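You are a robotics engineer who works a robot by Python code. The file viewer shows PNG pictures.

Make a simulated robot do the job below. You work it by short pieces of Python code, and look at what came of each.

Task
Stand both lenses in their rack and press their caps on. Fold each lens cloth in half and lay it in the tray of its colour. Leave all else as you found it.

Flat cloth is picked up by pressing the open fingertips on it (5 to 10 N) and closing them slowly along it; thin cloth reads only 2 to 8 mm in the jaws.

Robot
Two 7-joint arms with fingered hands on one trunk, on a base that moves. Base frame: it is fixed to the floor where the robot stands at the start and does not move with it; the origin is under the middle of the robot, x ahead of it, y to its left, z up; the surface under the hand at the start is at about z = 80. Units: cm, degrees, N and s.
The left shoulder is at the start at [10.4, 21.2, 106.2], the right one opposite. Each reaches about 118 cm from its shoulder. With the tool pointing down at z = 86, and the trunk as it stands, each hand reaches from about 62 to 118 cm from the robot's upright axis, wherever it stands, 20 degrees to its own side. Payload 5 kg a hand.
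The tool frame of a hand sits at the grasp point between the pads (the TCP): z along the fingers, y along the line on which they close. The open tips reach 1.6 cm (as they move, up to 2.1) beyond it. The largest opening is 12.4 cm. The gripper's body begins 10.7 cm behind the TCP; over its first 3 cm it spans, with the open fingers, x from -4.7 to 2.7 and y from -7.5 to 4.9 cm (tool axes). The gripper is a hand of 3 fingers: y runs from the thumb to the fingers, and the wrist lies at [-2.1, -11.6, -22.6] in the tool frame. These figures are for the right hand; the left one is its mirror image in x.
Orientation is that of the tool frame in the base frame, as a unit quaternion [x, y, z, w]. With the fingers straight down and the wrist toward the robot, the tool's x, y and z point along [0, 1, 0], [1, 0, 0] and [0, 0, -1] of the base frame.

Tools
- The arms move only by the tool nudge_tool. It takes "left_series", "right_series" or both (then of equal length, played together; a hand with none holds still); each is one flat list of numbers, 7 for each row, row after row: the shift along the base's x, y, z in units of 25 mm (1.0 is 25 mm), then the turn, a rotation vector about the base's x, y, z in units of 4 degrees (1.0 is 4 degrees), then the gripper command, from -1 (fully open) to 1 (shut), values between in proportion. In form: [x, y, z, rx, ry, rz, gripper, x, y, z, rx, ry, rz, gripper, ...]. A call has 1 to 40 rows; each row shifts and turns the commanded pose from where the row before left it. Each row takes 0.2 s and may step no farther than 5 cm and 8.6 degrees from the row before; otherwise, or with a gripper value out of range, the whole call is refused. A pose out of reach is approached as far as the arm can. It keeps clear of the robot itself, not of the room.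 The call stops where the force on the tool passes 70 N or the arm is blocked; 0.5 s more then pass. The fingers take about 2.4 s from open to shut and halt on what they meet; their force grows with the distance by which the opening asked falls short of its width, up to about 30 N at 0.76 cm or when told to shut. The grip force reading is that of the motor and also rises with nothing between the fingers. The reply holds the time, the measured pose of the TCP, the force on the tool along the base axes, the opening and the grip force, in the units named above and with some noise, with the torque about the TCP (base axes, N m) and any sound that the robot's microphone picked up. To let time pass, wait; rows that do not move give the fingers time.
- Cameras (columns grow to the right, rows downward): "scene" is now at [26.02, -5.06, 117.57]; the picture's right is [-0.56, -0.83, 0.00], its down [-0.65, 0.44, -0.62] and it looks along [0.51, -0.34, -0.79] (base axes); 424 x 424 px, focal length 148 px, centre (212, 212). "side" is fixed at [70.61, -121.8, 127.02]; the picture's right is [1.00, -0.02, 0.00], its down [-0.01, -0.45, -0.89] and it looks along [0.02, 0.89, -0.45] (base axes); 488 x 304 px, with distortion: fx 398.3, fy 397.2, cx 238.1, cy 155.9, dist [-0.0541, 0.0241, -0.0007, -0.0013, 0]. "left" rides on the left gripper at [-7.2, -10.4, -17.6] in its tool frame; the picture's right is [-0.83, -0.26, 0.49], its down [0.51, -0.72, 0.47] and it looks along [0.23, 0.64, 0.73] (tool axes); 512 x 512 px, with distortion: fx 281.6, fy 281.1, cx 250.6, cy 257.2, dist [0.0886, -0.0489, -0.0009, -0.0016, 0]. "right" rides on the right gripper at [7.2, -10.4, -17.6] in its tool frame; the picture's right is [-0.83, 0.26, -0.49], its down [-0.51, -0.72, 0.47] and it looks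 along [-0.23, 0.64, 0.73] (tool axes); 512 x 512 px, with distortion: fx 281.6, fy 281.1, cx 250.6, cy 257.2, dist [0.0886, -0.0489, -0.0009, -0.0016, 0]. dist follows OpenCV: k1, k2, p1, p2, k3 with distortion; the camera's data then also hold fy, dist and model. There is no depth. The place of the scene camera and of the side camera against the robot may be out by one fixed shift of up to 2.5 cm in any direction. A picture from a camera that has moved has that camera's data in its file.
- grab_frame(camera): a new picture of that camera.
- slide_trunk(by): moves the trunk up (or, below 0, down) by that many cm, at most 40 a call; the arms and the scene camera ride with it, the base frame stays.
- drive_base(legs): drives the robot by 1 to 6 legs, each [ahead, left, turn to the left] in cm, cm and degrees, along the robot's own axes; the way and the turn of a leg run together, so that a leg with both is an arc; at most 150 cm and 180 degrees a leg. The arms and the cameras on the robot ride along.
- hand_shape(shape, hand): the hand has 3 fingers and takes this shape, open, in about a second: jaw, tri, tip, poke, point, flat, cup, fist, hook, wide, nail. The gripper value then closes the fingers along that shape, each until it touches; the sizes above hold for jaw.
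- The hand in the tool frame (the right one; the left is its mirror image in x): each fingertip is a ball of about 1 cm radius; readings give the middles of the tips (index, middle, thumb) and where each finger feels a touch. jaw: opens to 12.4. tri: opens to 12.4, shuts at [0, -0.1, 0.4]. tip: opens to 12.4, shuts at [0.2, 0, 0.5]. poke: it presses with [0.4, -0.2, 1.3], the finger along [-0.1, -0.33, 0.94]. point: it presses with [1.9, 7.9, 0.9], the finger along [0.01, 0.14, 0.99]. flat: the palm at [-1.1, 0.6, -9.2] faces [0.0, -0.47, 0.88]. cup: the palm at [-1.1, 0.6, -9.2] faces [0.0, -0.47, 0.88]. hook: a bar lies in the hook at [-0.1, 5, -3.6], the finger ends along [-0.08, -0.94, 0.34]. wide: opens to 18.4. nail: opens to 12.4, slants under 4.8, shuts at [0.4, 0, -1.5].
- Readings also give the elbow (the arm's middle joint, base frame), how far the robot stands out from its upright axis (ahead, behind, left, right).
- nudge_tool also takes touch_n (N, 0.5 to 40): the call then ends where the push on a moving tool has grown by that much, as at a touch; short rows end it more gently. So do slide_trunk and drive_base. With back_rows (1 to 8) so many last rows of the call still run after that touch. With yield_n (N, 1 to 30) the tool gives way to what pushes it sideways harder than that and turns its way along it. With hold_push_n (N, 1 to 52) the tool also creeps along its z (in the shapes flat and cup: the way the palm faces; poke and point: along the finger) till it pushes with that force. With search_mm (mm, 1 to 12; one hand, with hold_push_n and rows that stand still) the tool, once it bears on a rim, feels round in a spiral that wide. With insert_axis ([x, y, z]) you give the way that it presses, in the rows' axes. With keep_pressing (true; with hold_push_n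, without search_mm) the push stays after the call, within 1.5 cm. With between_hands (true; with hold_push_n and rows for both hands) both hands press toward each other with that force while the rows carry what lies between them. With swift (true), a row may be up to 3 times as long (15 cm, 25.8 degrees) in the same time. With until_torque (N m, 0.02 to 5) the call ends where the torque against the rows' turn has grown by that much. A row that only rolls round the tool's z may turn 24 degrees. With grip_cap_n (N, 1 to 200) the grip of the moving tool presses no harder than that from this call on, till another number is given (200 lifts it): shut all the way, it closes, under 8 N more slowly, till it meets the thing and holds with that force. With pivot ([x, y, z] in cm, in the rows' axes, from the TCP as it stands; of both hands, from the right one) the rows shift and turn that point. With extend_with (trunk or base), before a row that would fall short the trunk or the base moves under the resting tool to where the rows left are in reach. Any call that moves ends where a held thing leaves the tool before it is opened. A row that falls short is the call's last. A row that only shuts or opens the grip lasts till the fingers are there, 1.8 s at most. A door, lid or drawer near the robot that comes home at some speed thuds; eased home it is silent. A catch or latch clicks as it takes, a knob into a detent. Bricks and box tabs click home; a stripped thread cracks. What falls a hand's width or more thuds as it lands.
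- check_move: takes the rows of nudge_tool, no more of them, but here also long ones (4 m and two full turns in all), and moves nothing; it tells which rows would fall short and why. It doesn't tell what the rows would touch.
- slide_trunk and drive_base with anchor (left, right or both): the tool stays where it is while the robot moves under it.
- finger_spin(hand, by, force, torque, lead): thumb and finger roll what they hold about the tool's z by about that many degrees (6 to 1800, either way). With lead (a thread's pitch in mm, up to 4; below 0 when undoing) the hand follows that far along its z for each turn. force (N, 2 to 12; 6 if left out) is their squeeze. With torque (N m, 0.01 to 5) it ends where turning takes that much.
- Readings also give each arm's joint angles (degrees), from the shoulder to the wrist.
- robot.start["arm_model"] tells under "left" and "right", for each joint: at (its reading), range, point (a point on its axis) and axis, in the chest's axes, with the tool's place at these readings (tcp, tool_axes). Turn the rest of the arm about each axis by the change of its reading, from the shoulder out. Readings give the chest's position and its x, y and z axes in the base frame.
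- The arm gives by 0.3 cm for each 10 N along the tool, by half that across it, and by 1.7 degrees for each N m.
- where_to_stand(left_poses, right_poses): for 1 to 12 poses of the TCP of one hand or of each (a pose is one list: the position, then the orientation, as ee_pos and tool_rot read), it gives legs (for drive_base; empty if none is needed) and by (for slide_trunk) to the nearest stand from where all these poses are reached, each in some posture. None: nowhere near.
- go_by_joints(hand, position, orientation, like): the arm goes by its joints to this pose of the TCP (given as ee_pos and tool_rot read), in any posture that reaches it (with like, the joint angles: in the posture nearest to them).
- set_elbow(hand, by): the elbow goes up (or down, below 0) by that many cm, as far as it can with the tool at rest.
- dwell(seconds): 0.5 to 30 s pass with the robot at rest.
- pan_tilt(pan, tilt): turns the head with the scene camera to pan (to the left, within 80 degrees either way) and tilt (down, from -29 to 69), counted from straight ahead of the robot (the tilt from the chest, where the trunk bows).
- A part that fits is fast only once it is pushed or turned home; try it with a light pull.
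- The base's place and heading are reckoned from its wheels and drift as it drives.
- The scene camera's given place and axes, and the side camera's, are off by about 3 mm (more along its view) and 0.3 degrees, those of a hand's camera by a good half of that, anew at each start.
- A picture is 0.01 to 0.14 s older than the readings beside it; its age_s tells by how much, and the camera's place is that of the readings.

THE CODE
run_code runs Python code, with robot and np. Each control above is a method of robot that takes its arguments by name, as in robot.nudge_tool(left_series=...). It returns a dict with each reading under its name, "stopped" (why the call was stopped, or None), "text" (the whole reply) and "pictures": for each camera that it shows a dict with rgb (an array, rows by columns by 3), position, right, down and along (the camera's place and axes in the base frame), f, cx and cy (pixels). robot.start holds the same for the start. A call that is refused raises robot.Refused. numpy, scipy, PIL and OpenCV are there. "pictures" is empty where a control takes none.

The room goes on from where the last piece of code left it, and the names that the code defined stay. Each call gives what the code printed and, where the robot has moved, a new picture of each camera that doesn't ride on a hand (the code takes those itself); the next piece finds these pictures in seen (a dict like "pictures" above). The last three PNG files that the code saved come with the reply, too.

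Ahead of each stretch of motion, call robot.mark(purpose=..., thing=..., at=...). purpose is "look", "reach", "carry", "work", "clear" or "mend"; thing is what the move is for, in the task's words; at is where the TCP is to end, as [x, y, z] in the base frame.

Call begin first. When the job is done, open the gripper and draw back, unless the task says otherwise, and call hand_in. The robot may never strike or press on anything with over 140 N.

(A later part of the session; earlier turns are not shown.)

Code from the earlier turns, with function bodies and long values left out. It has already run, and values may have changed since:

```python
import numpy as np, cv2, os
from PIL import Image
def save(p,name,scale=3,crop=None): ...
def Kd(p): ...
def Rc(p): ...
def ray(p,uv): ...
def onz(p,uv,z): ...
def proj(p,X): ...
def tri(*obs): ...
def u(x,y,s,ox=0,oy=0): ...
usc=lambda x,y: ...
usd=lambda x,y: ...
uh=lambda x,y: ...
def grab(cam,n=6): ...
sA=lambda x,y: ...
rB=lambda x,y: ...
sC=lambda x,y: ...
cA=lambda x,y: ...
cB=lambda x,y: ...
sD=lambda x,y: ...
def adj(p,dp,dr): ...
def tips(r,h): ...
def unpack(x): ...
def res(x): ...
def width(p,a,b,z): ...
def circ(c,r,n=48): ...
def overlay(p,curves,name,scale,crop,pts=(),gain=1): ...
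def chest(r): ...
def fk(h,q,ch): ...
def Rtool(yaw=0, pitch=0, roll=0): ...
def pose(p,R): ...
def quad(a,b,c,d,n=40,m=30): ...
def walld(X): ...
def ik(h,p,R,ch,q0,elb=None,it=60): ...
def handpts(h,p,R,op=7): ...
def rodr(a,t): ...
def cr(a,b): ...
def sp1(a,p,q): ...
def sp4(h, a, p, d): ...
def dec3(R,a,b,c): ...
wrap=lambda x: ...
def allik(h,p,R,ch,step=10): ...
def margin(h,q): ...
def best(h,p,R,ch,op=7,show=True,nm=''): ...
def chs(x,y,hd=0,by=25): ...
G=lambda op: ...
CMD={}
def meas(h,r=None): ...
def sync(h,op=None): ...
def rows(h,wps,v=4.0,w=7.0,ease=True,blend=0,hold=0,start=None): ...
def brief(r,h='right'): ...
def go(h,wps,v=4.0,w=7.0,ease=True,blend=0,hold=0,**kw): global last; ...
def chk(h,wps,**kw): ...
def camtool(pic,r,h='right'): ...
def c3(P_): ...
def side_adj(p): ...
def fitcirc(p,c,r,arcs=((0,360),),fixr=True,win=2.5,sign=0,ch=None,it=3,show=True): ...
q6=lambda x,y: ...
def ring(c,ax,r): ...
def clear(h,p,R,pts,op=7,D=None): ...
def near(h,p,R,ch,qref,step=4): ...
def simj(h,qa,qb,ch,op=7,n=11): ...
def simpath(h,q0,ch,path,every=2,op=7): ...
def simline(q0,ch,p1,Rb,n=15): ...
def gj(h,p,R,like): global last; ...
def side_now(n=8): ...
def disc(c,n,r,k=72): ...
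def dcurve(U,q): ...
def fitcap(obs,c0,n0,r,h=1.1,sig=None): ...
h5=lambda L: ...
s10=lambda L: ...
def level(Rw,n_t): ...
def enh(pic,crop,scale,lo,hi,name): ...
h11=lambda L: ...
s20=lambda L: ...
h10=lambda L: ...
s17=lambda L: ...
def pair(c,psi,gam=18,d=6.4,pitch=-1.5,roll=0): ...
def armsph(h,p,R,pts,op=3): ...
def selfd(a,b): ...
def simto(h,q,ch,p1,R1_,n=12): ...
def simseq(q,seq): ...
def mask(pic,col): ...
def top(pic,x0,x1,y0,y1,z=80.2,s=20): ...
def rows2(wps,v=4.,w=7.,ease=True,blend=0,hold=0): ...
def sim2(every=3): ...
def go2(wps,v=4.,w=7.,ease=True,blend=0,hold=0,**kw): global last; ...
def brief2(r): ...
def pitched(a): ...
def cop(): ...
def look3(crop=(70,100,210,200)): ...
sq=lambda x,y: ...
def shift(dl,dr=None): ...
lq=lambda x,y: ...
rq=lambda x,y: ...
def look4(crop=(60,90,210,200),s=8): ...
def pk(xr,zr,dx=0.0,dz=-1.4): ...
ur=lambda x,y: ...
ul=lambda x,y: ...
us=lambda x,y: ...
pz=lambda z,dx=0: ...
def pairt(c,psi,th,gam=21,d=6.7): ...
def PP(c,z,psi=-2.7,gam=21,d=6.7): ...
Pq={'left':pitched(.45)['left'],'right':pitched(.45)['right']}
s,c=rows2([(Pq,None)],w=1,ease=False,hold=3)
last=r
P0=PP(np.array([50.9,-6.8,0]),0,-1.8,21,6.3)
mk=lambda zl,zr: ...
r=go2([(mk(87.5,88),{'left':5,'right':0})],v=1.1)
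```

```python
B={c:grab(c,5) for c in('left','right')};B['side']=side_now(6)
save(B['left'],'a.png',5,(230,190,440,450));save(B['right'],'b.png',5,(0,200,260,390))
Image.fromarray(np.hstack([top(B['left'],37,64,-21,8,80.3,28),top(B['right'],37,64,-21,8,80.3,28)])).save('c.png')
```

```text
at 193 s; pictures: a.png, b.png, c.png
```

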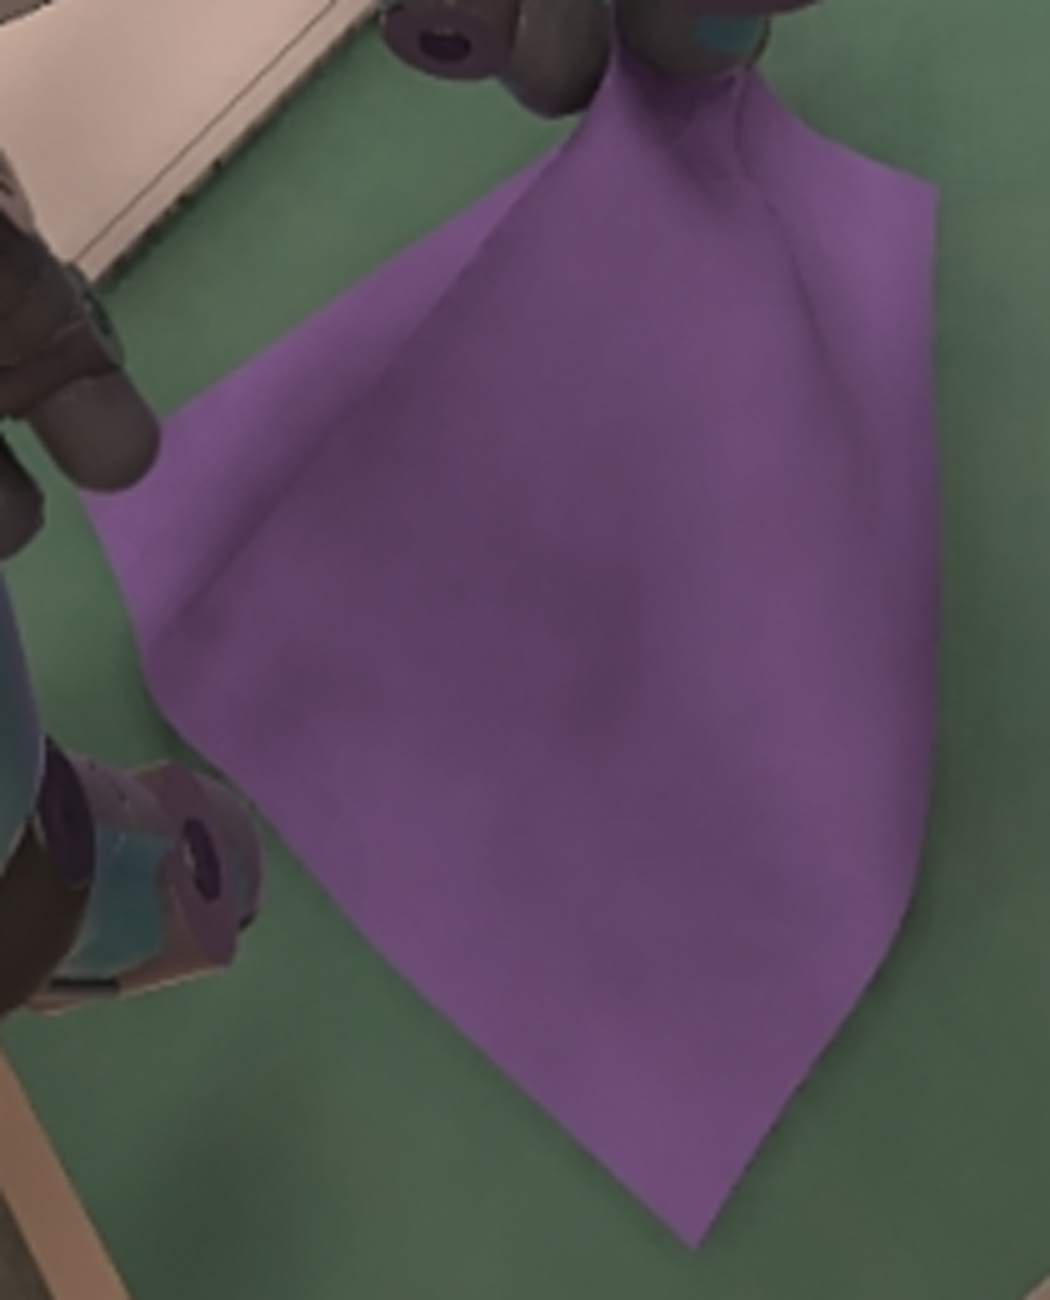

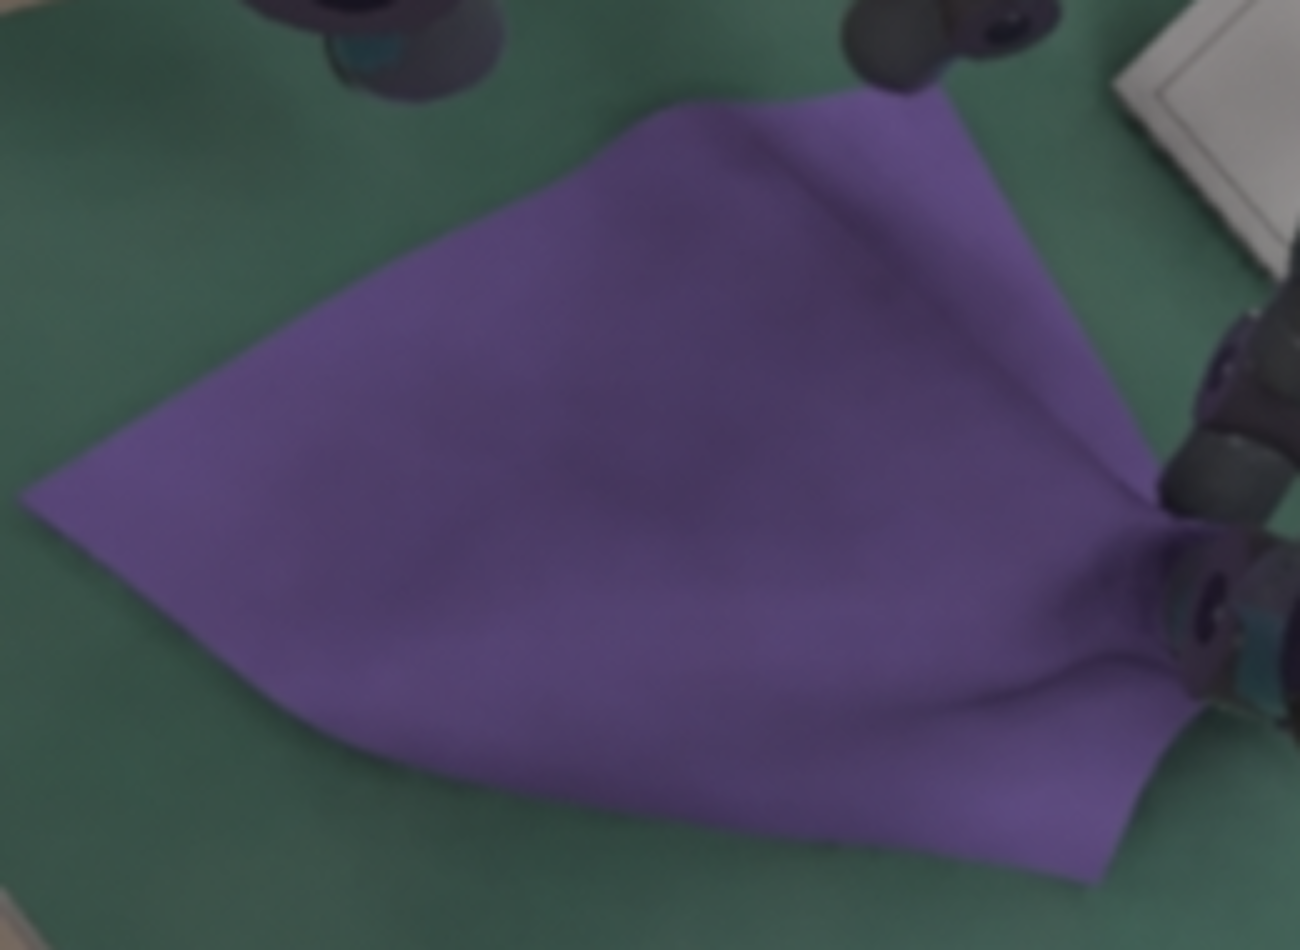

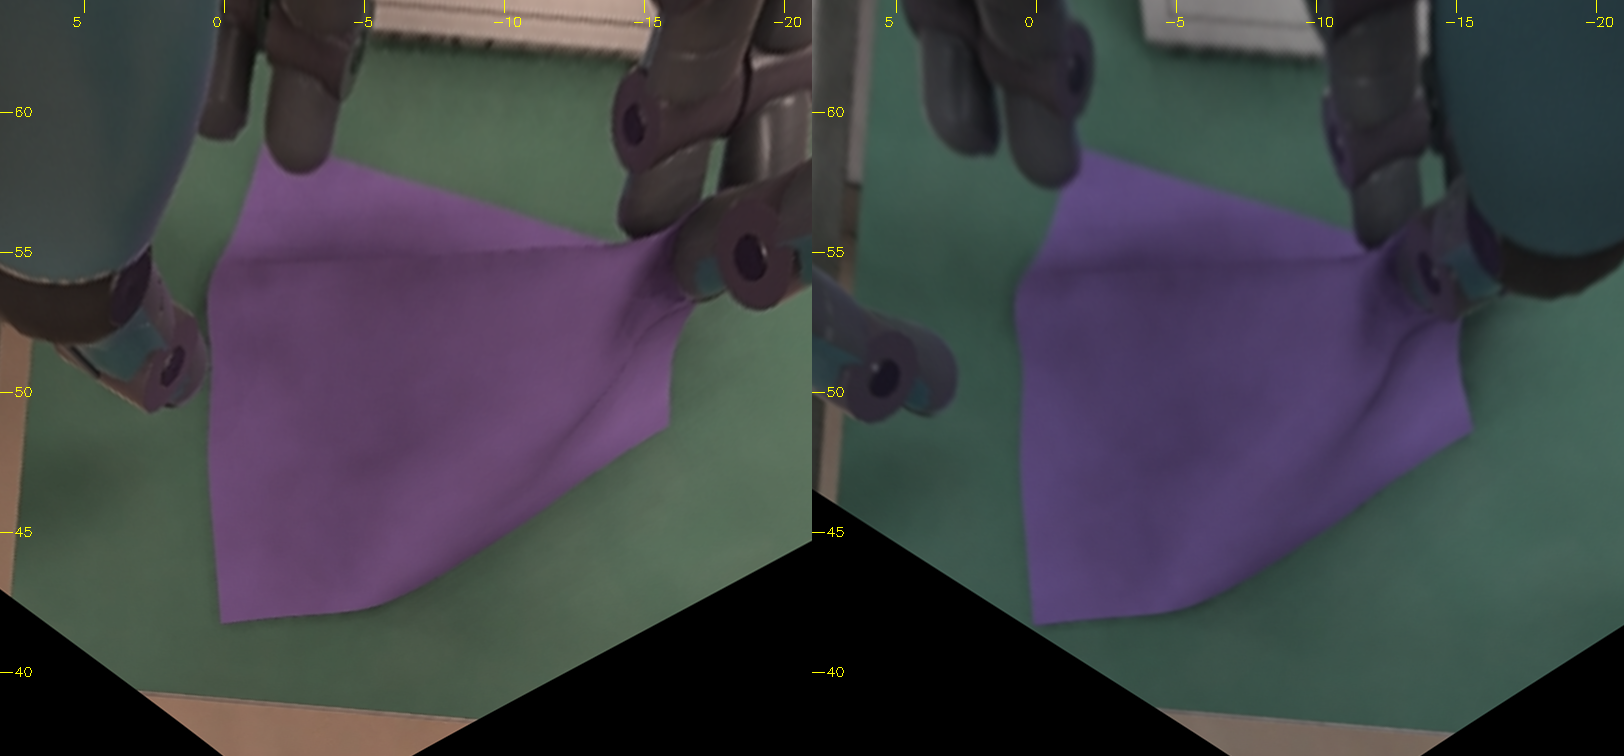

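```python
def sd(pl,Rl,ol,pr,Rr,orr=1):
    ch=chest(last);S_=[]
    for h,p,R,o in(('left',pl,Rl,ol),('right',pr,Rr,orr)):
        q,e,pts=ik(h,np.array(p,float),R,ch,last[h+'_joint angles']);S_.append(armsph(h,np.array(p,float),R,pts,o))
    a,b=S_;M=np.linalg.norm(a[0][:,None]-b[0][None],axis=2)-a[1][:,None]-b[1][None]
    return round(M.min(),1),np.unravel_index(M.argmin(),M.shape)
for yl,yaw in[(-.5,-23),(-1.5,-23),(-1.5,-18),(-1,-14),(-2.5,-23)]:
    for zr,yr in[(83.8,19),(83.8,27),(85.5,19)]:
        print(yl,yaw,zr,yr,sd([50.7,yl,81.5],Rtool(yaw),9.5,[50.7,-13.1,zr],Rtool(yr)))
```

```text
-0.5 -23 83.8 19 (np.float64(3.4), (np.int64(13), np.int64(13)))
-0.5 -23 83.8 27 (np.float64(5.0), (np.int64(7), np.int64(7)))
-0.5 -23 85.5 19 (np.float64(4.1), (np.int64(13), np.int64(13)))
-1.5 -23 83.8 19 (np.float64(2.5), (np.int64(13), np.int64(13)))
-1.5 -23 83.8 27 (np.float64(4.0), (np.int64(7), np.int64(7)))
-1.5 -23 85.5 19 (np.float64(3.3), (np.int64(13), np.int64(13)))
-1.5 -18 83.8 19 (np.float64(1.5), (np.int64(13), np.int64(13)))
-1.5 -18 83.8 27 (np.float64(3.1), (np.int64(13), np.int64(13)))
-1.5 -18 85.5 19 (np.float64(2.5), (np.int64(13), np.int64(13)))
-1 -14 83.8 19 (np.float64(1.2), (np.int64(13), np.int64(13)))
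-1 -14 83.8 27 (np.float64(2.8), (np.int64(13), np.int64(13)))
-1 -14 85.5 19 (np.float64(2.2), (np.int64(13), np.int64(13)))
-2.5 -23 83.8 19 (np.float64(1.6), (np.int64(13), np.int64(13)))
-2.5 -23 83.8 27 (np.float64(3.1), (np.int64(7), np.int64(7)))
-2.5 -23 85.5 19 (np.float64(2.5), (np.int64(13), np.int64(13)))
at 193 s; pictures: none, as the robot has not moved
```

```python
robot.mark(purpose='mend',thing='purple lens cloth (left hand pinches anew, wider)',at=[50.7,-1.3,81.6])
r=go2([({'left':(np.array([50.7,-1.2,85.2]),Rtool(-20,0)),'right':(np.array([50.7,-13.1,83.8]),Rtool(22,.3))},{'left':9.5,'right':0})],v=1.1)
B={c:grab(c,4) for c in('left','right')}
Image.fromarray(np.hstack([top(B['left'],37,64,-21,8,80.3,28),top(B['right'],37,64,-21,8,80.3,28)])).save('b.png')
A=look4((110,70,220,150),10)
```

```text
t 194.9 stopped None
  left [50.71 -1.3  85.1 ] err [ 0.01 -0.1  -0.1 ] F [0.0, -0.1, 0.2] w 8.91 grip 0.1 q [ 72  77 -80 120  42 -42  46]
     tips [[-0.92, 5.44, 0.47], [1.64, 5.41, 0.45], [0.1, -5.53, 0.34]] touch None
  right [ 50.72 -13.13  83.63] err [ 0.02 -0.03 -0.17] F [0.1, 0.3, 0.5] w 0.48 grip 18.2 q [ 67  11 -74 101  20 -79  53]
     tips [[0.92, 1.34, 0.46], [-1.45, 0.87, 0.27], [0.26, -0.5, 0.1]] touch None
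at 195 s; pictures: scene, side, b.png, a.png, c.png
```

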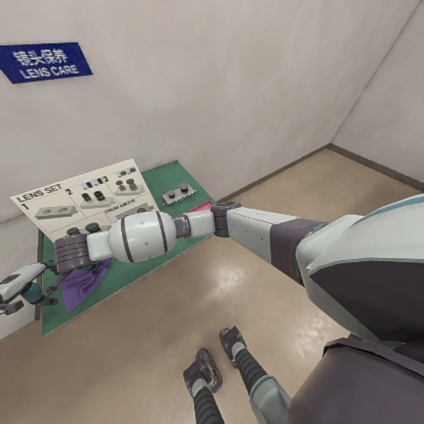

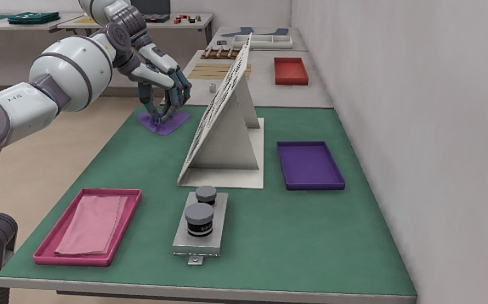

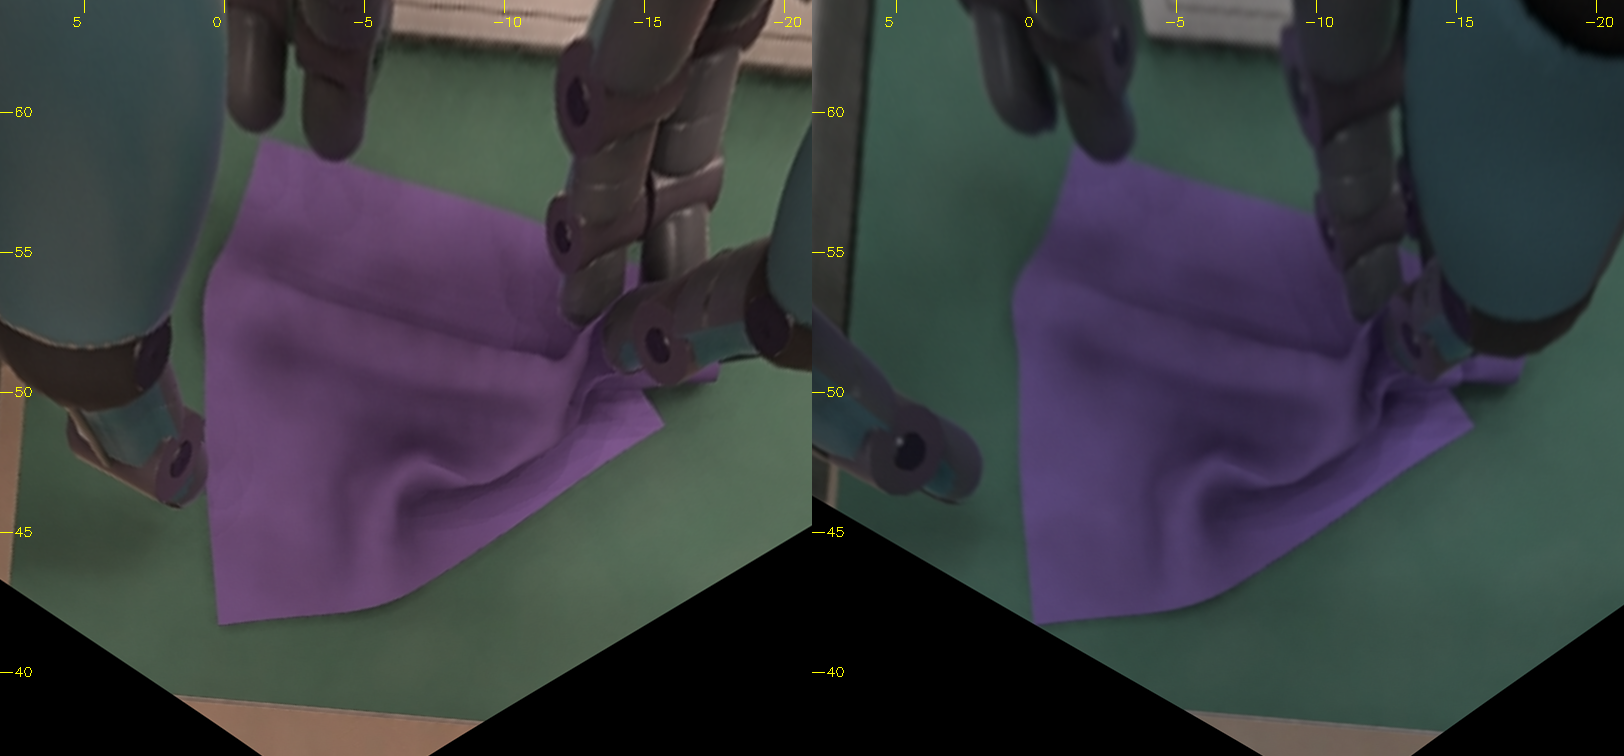

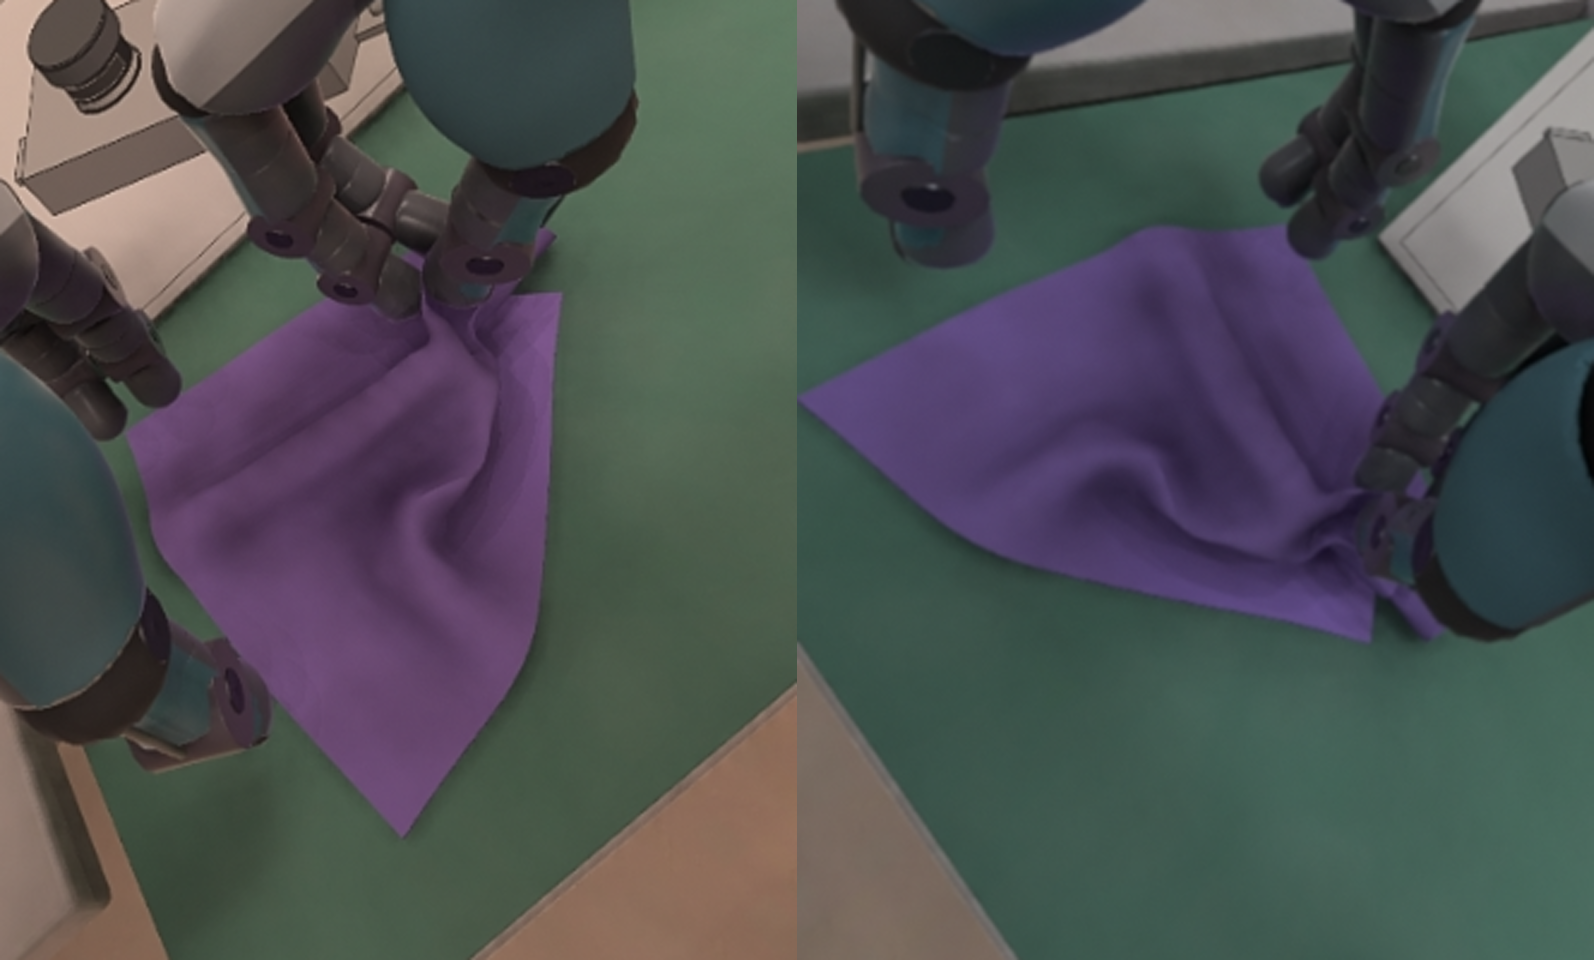

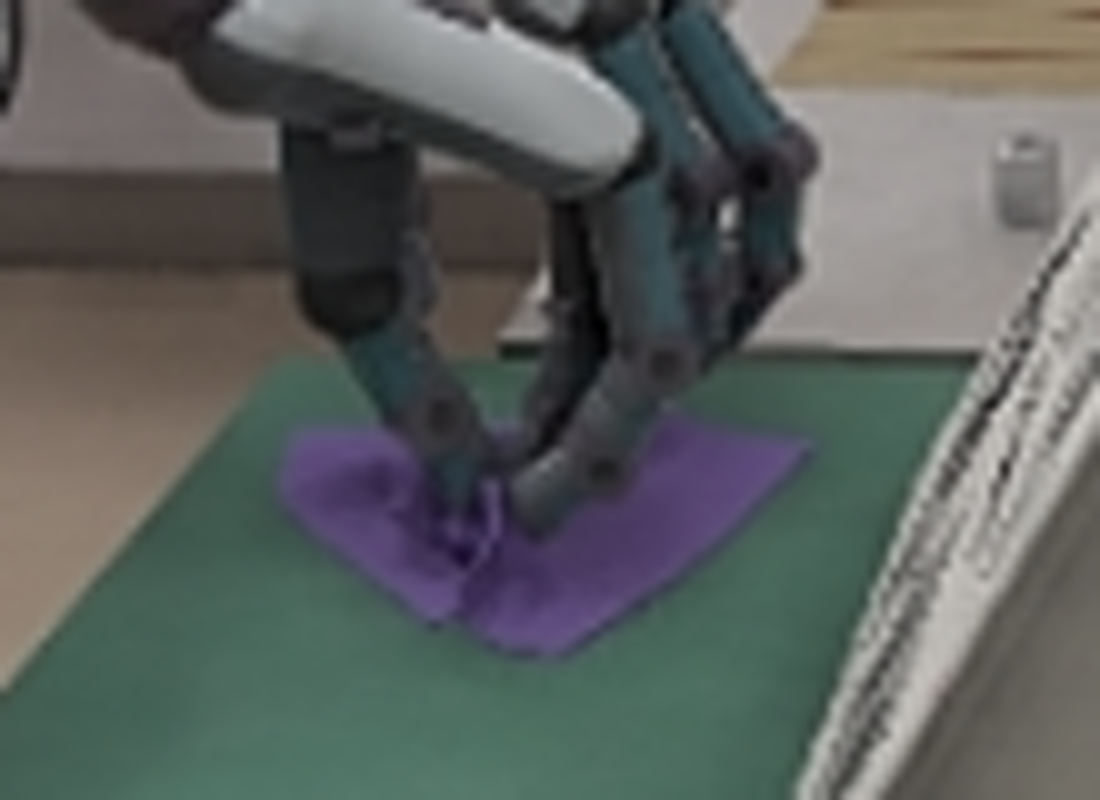

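```python
print(sd([50.0,-2.3,81.5],Rtool(-17),9.5,[50.7,-13.7,84.2],Rtool(27)))
r=go2([({'left':(np.array([50.0,-2.3,82.6]),Rtool(-17,0)),'right':(np.array([50.7,-13.7,84.2]),Rtool(27,.3))},None)],v=1.0,w=2)
r=go('left',[([50.0,-2.3,81.9],None,None)],v=.3,ease=False,hold=4,hold_push_n=9)
brief2(r);cop()
A=look4((110,70,220,150),10)
```

```text
(np.float64(2.9), (np.int64(13), np.int64(13)))
t 196.3 stopped None
  left [50.14 -2.37 82.49] err [ 0.14 -0.07 -0.11] F [0.0, 0.1, 0.4] w 9.55 grip 0.1 q [ 69  75 -80 120  35 -43  54]
     tips [[-0.91, 5.76, 0.49], [1.66, 5.66, 0.51], [0.13, -5.76, 0.39]] touch None
  right [ 50.8  -13.75  84.02] err [ 0.1  -0.05 -0.18] F [-0.1, -0.2, -1.0] w 0.48 grip 17.5 q [ 68  12 -75 102  24 -76  49]
     tips [[0.92, 1.34, 0.46], [-1.51, 0.8, 0.29], [0.26, -0.5, 0.1]] touch None
t 197.9 stopped None | pos [50.12 -2.34 81.64] err [ 0.12 -0.04 -0.26] roterr [ 0.16 -0.6  -0.09] F [0.2, 1.1, 10.4] w 9.48 grip 0.0
   q [67.8, 74.6, -79.8, 119.1, 32.4, -42.5, 55.1] elbow [12.6, 34.34, 120.74] tips [[-0.91, 5.76, 0.49], [1.44, 5.78, 0.43], [-0.01, -5.8, 0.41]] chest [-7.89, -30.92, 131.78]
   > left_mean force: [0.11, 0.45, 10.74]
   > right_mean force: [-0.03, -0.11, 0.15]
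   > left joints allow a turn about the tool's z of: [210.0, -50.0]
t 197.9 stopped None
  left [50.12 -2.34 81.64] err [0. 0. 0.] F [0.2, 1.1, 10.4] w 9.48 grip 0.0 q [ 68  75 -80 119  32 -42  55]
     tips [[-0.91, 5.76, 0.49], [1.44, 5.78, 0.43], [-0.01, -5.8, 0.41]] touch None
  right [ 50.71 -13.74  84.14] err [ 0.01 -0.04 -0.06] F [0.2, 0.2, -0.2] w 0.48 grip 17.7 q [ 68  12 -75 102  24 -76  49]
     tips [[0.92, 1.34, 0.46], [-1.51, 0.8, 0.29], [0.26, -0.5, 0.1]] touch None
   > left_mean force: [0.11, 0.45, 10.74]
   > right_mean force: [-0.03, -0.11, 0.15]
left F tool [  1.17  -0.04 -10.39] T tool [-0.2   0.11 -0.05] cop y 1.88 R z row [ 0.01  0.01 -1.  ]
right F tool [0.09 0.27 0.2 ] T tool [-0.02 -0.02 -0.02] cop y -8.97 R z row [ 0.   -0.01 -1.  ]
at 198 s; pictures: scene, side, a.png, c.png
```

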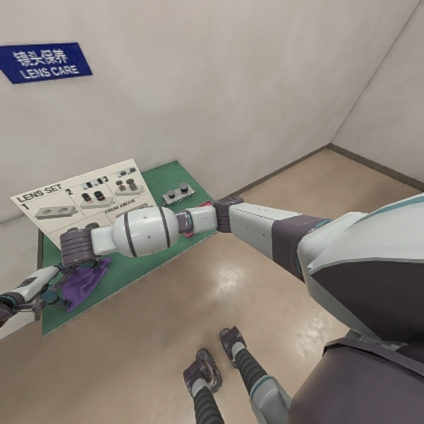

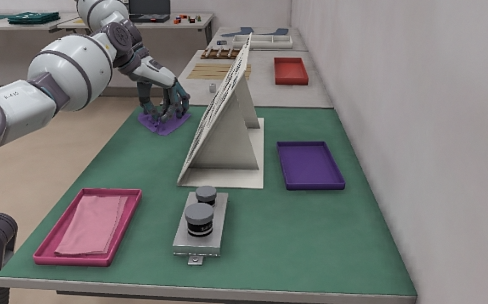

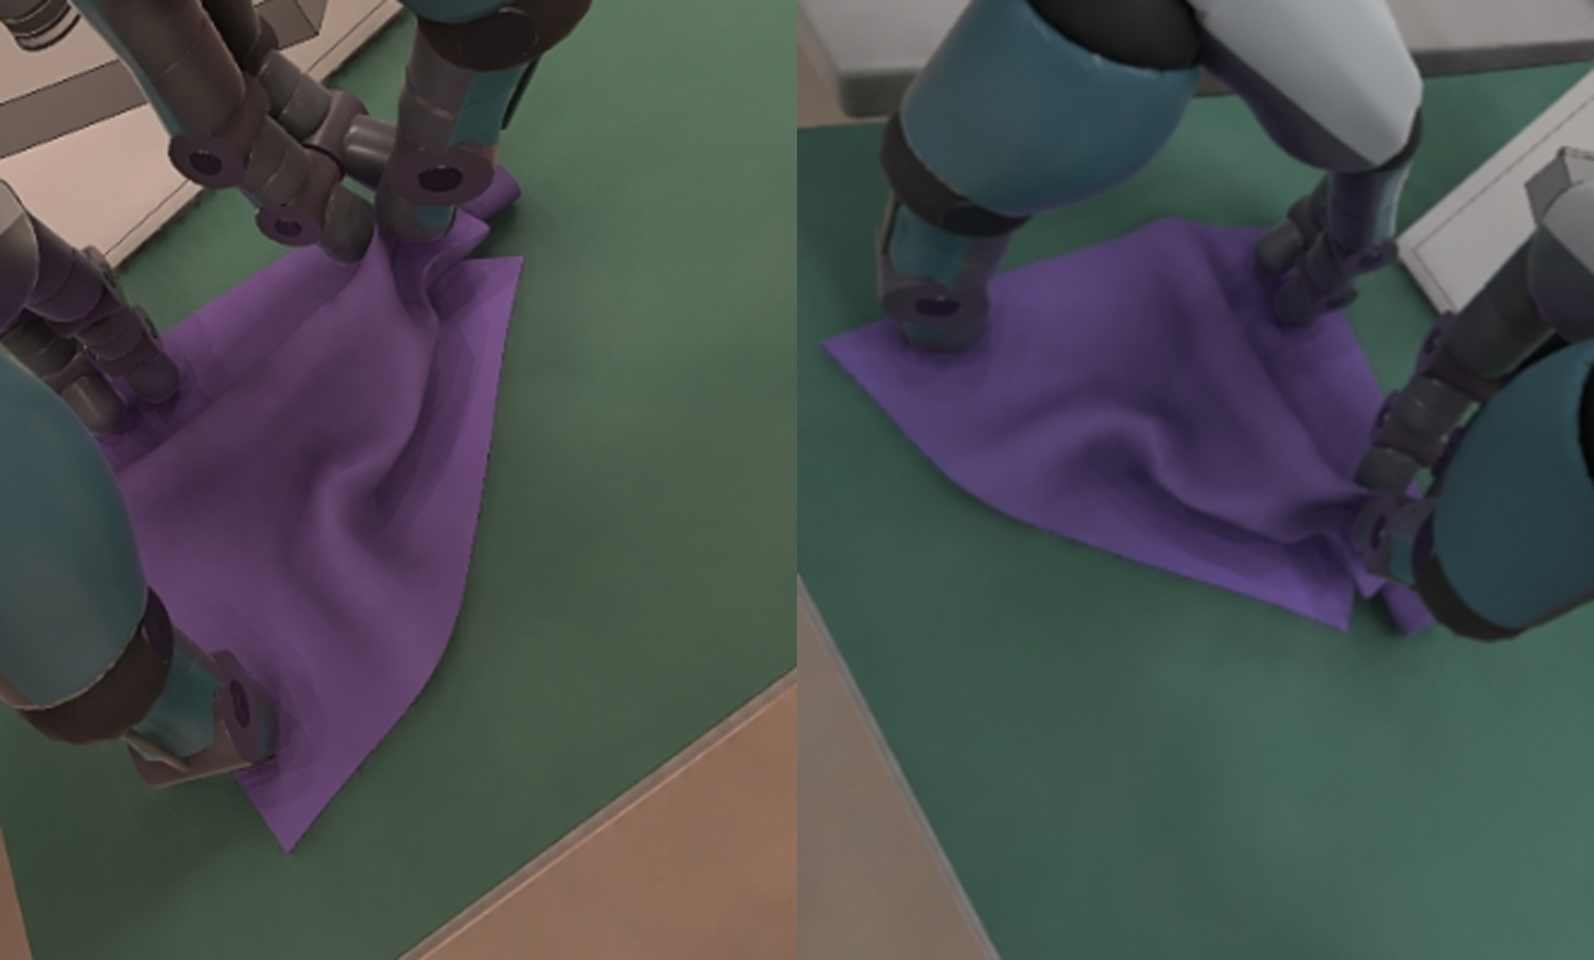

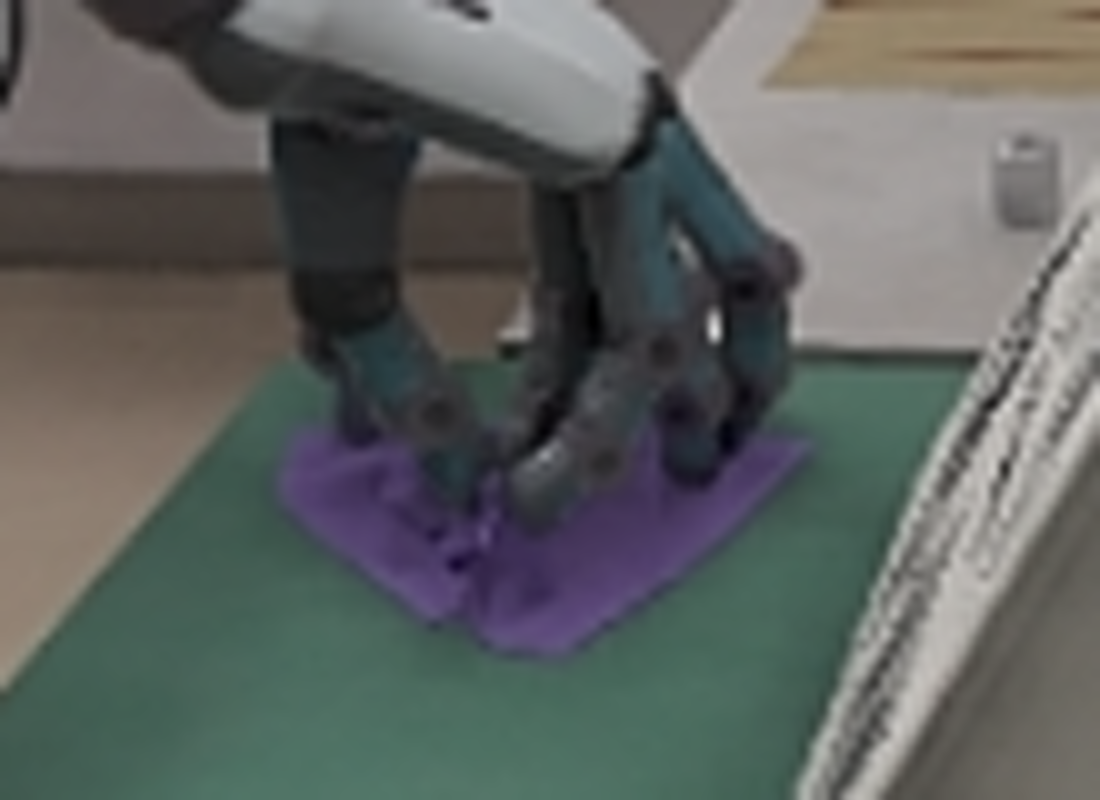

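```python
s=[]
for o in (8.5,7.5,6.5,5.5,5.5): s+=[0,0,0,0,0,0,float(G(o))]
r=robot.nudge_tool(left_series=s,hold_push_n=9);last=r;sync('left',5.5);brief2(r);cop()
B={c:grab(c,4) for c in('left','right')}
Image.fromarray(np.hstack([top(B['left'],37,64,-21,8,80.3,28),top(B['right'],37,64,-21,8,80.3,28)])).save('b.png')
A=look4((110,70,220,150),10)
```

```text
t 199.7 stopped None
  left [50.12 -2.53 81.6 ] err [0. 0. 0.] F [1.8, 0.0, 6.3] w 3.87 grip 2.5 q [ 68  75 -80 119  33 -42  55]
     tips [[-0.81, 2.81, 0.39], [1.44, 2.93, 0.39], [-0.15, -2.32, 0.21]] touch [[-1.36, 2.91, 1.57], None, None]
  right [ 50.76 -13.77  84.15] err [ 0.06 -0.07 -0.05] F [-0.9, -0.4, -0.7] w 0.48 grip 18.4 q [ 68  12 -75 102  24 -76  49]
     tips [[0.92, 1.34, 0.46], [-1.51, 0.8, 0.29], [0.26, -0.5, 0.1]] touch None
   > left_mean force: [0.48, -0.16, 7.48]
   > right_mean force: [-0.04, 0.11, 0.1]
left F tool [ 0.52  1.77 -6.29] T tool [-0.1  -0.01  0.01] cop y 1.1 R z row [-0.    0.01 -1.  ]
right F tool [ 0.05 -0.98  0.71] T tool [ 0.06 -0.04  0.  ] cop y 6.7 R z row [ 0.   -0.01 -1.  ]
at 200 s; pictures: scene, side, b.png, a.png, c.png
```

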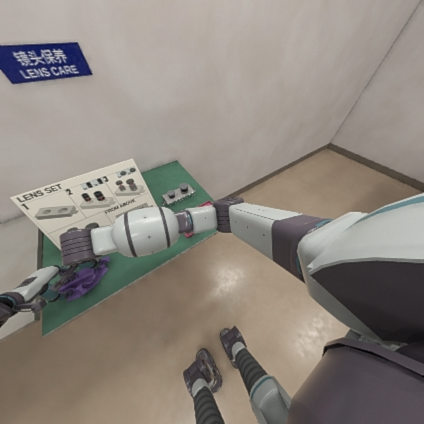

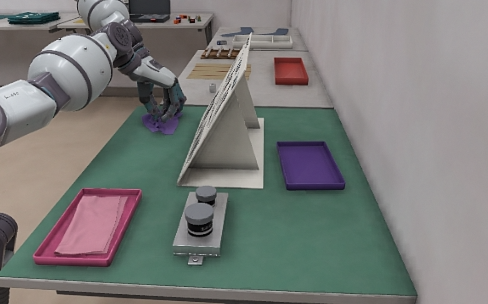

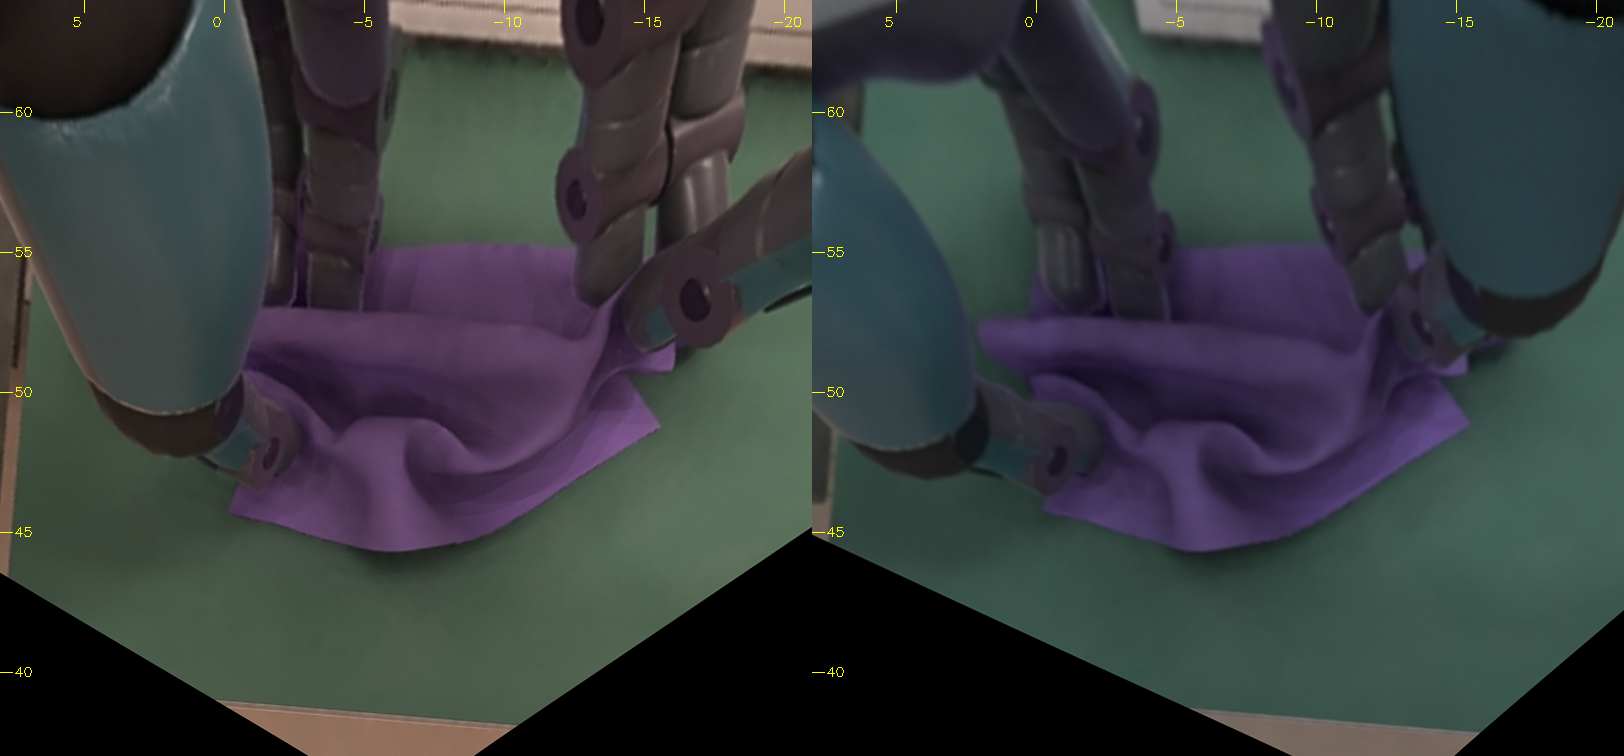

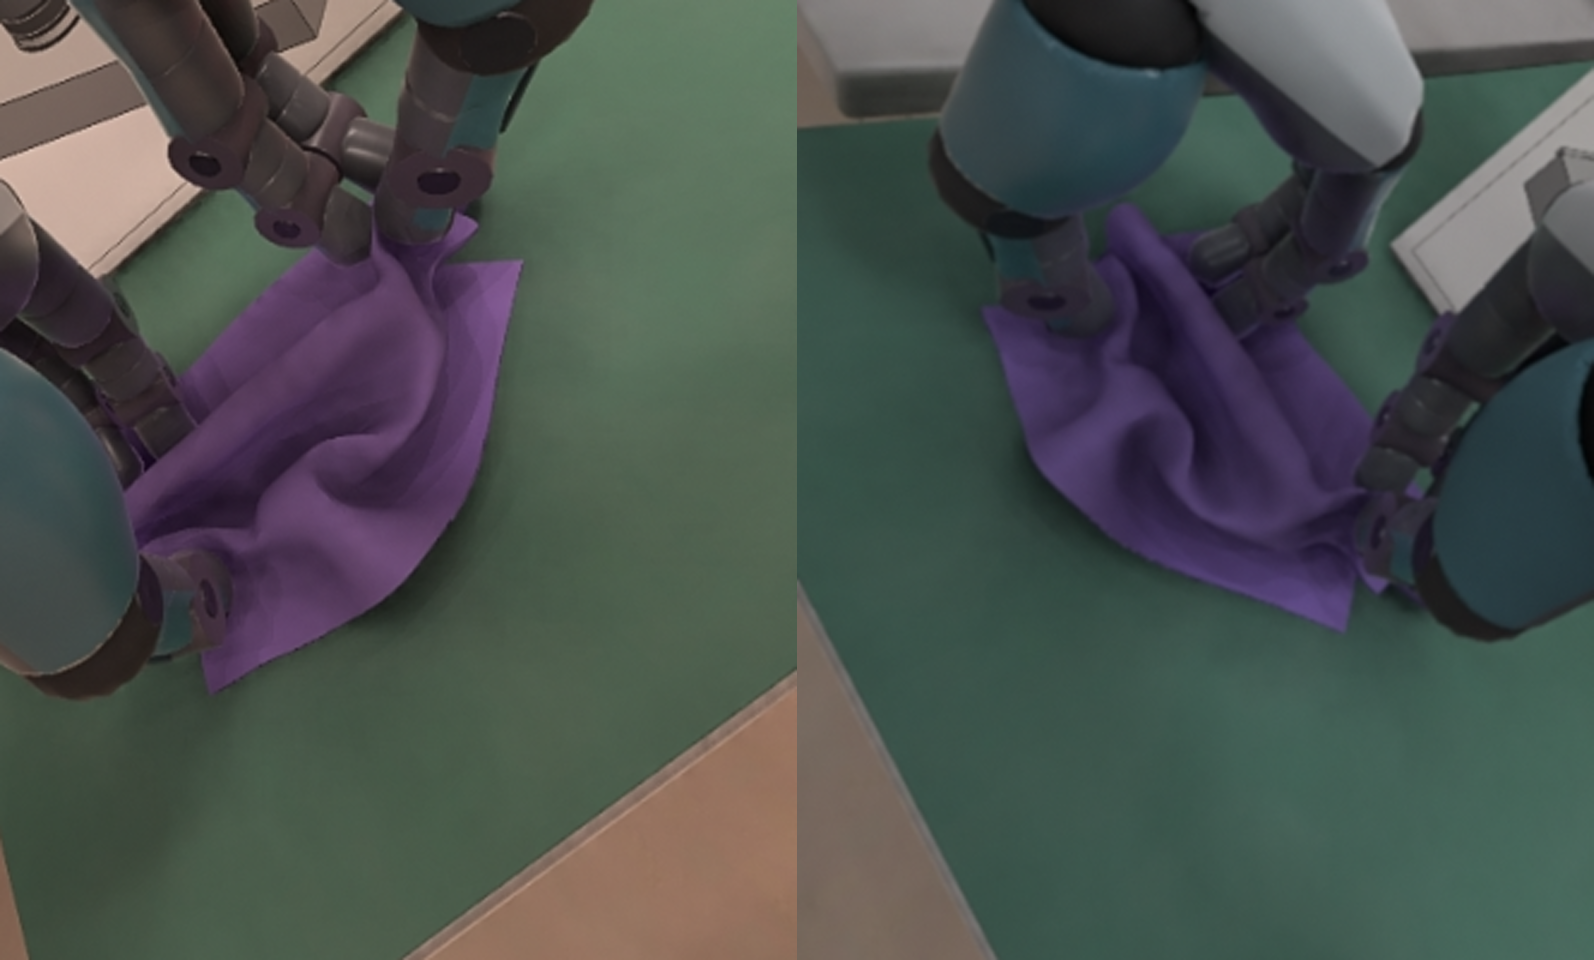

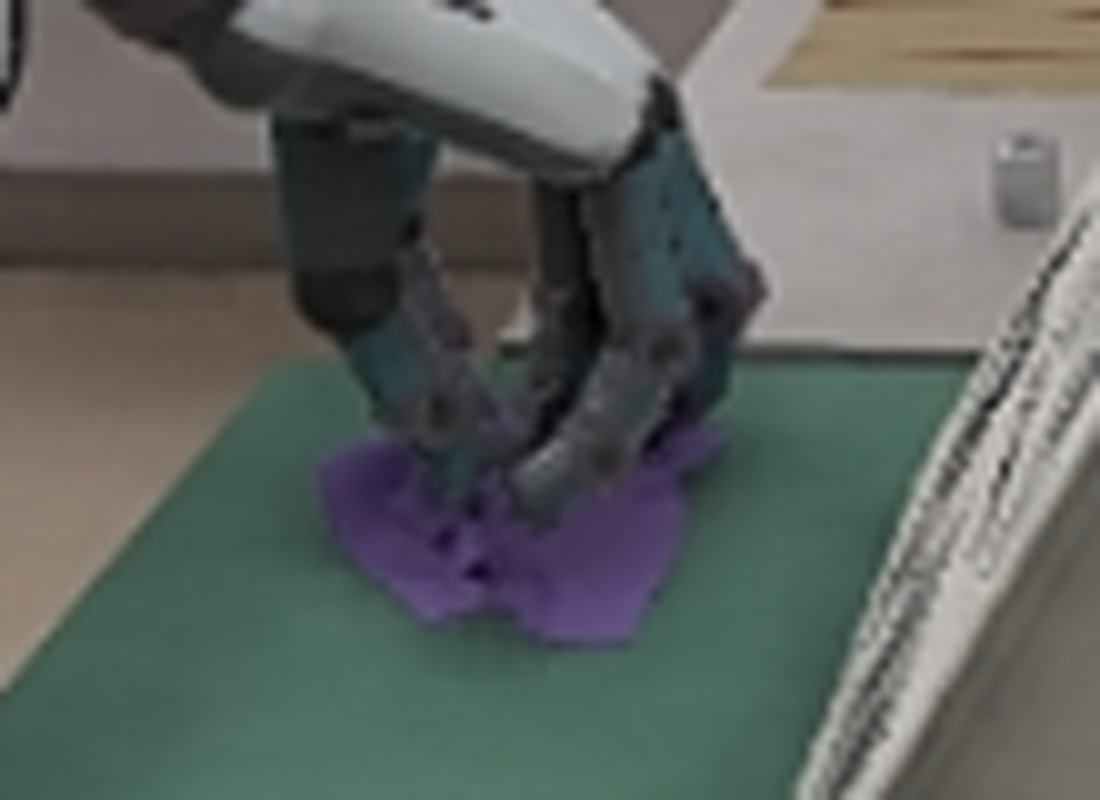

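```python
robot.mark(purpose='mend',thing='purple lens cloth (smooth out a double ridge)',at=[50.1,-2.4,81.6])
s=[]
for o in (6.5,7.5,8.5,9.5,10.0,10.0): s+=[0,0,0,0,0,0,float(G(o))]
r=robot.nudge_tool(left_series=s,hold_push_n=8);last=r;sync('left',10.0);brief2(r);cop()
B={c:grab(c,4) for c in('left','right')}
Image.fromarray(np.hstack([top(B['left'],37,64,-21,8,80.3,28),top(B['right'],37,64,-21,8,80.3,28)])).save('b.png')
A=look4((110,70,220,150),10)
```

```text
t 202.8 stopped None
  left [49.91 -2.27 81.57] err [0. 0. 0.] F [-1.5, 0.7, 10.5] w 9.94 grip 8.4 q [ 68  75 -80 119  33 -43  55]
     tips [[-0.83, 5.09, 0.57], [1.62, 6.13, 0.49], [-0.03, -5.73, 0.53]] touch [[-1.26, 5.62, 1.59], None, None]
  right [ 50.72 -13.77  84.17] err [ 0.02 -0.07 -0.03] F [-0.2, 0.5, -0.1] w 0.48 grip 17.8 q [ 68  12 -75 102  24 -76  49]
     tips [[0.92, 1.34, 0.46], [-1.51, 0.8, 0.29], [0.26, -0.5, 0.1]] touch None
   > left_mean force: [-3.38, 0.75, 8.4]
   > right_mean force: [-0.02, -0.18, -0.05]
left F tool [  0.23  -1.61 -10.5 ] T tool [ 0.16 -0.01 -0.07] cop y -1.23 R z row [ 0.  0. -1.]
right F tool [0.54 0.05 0.1 ] T tool [-0.01  0.02 -0.01] cop y -8.4 R z row [-0.   -0.01 -1.  ]
at 203 s; pictures: scene, side, b.png, a.png, c.png
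```

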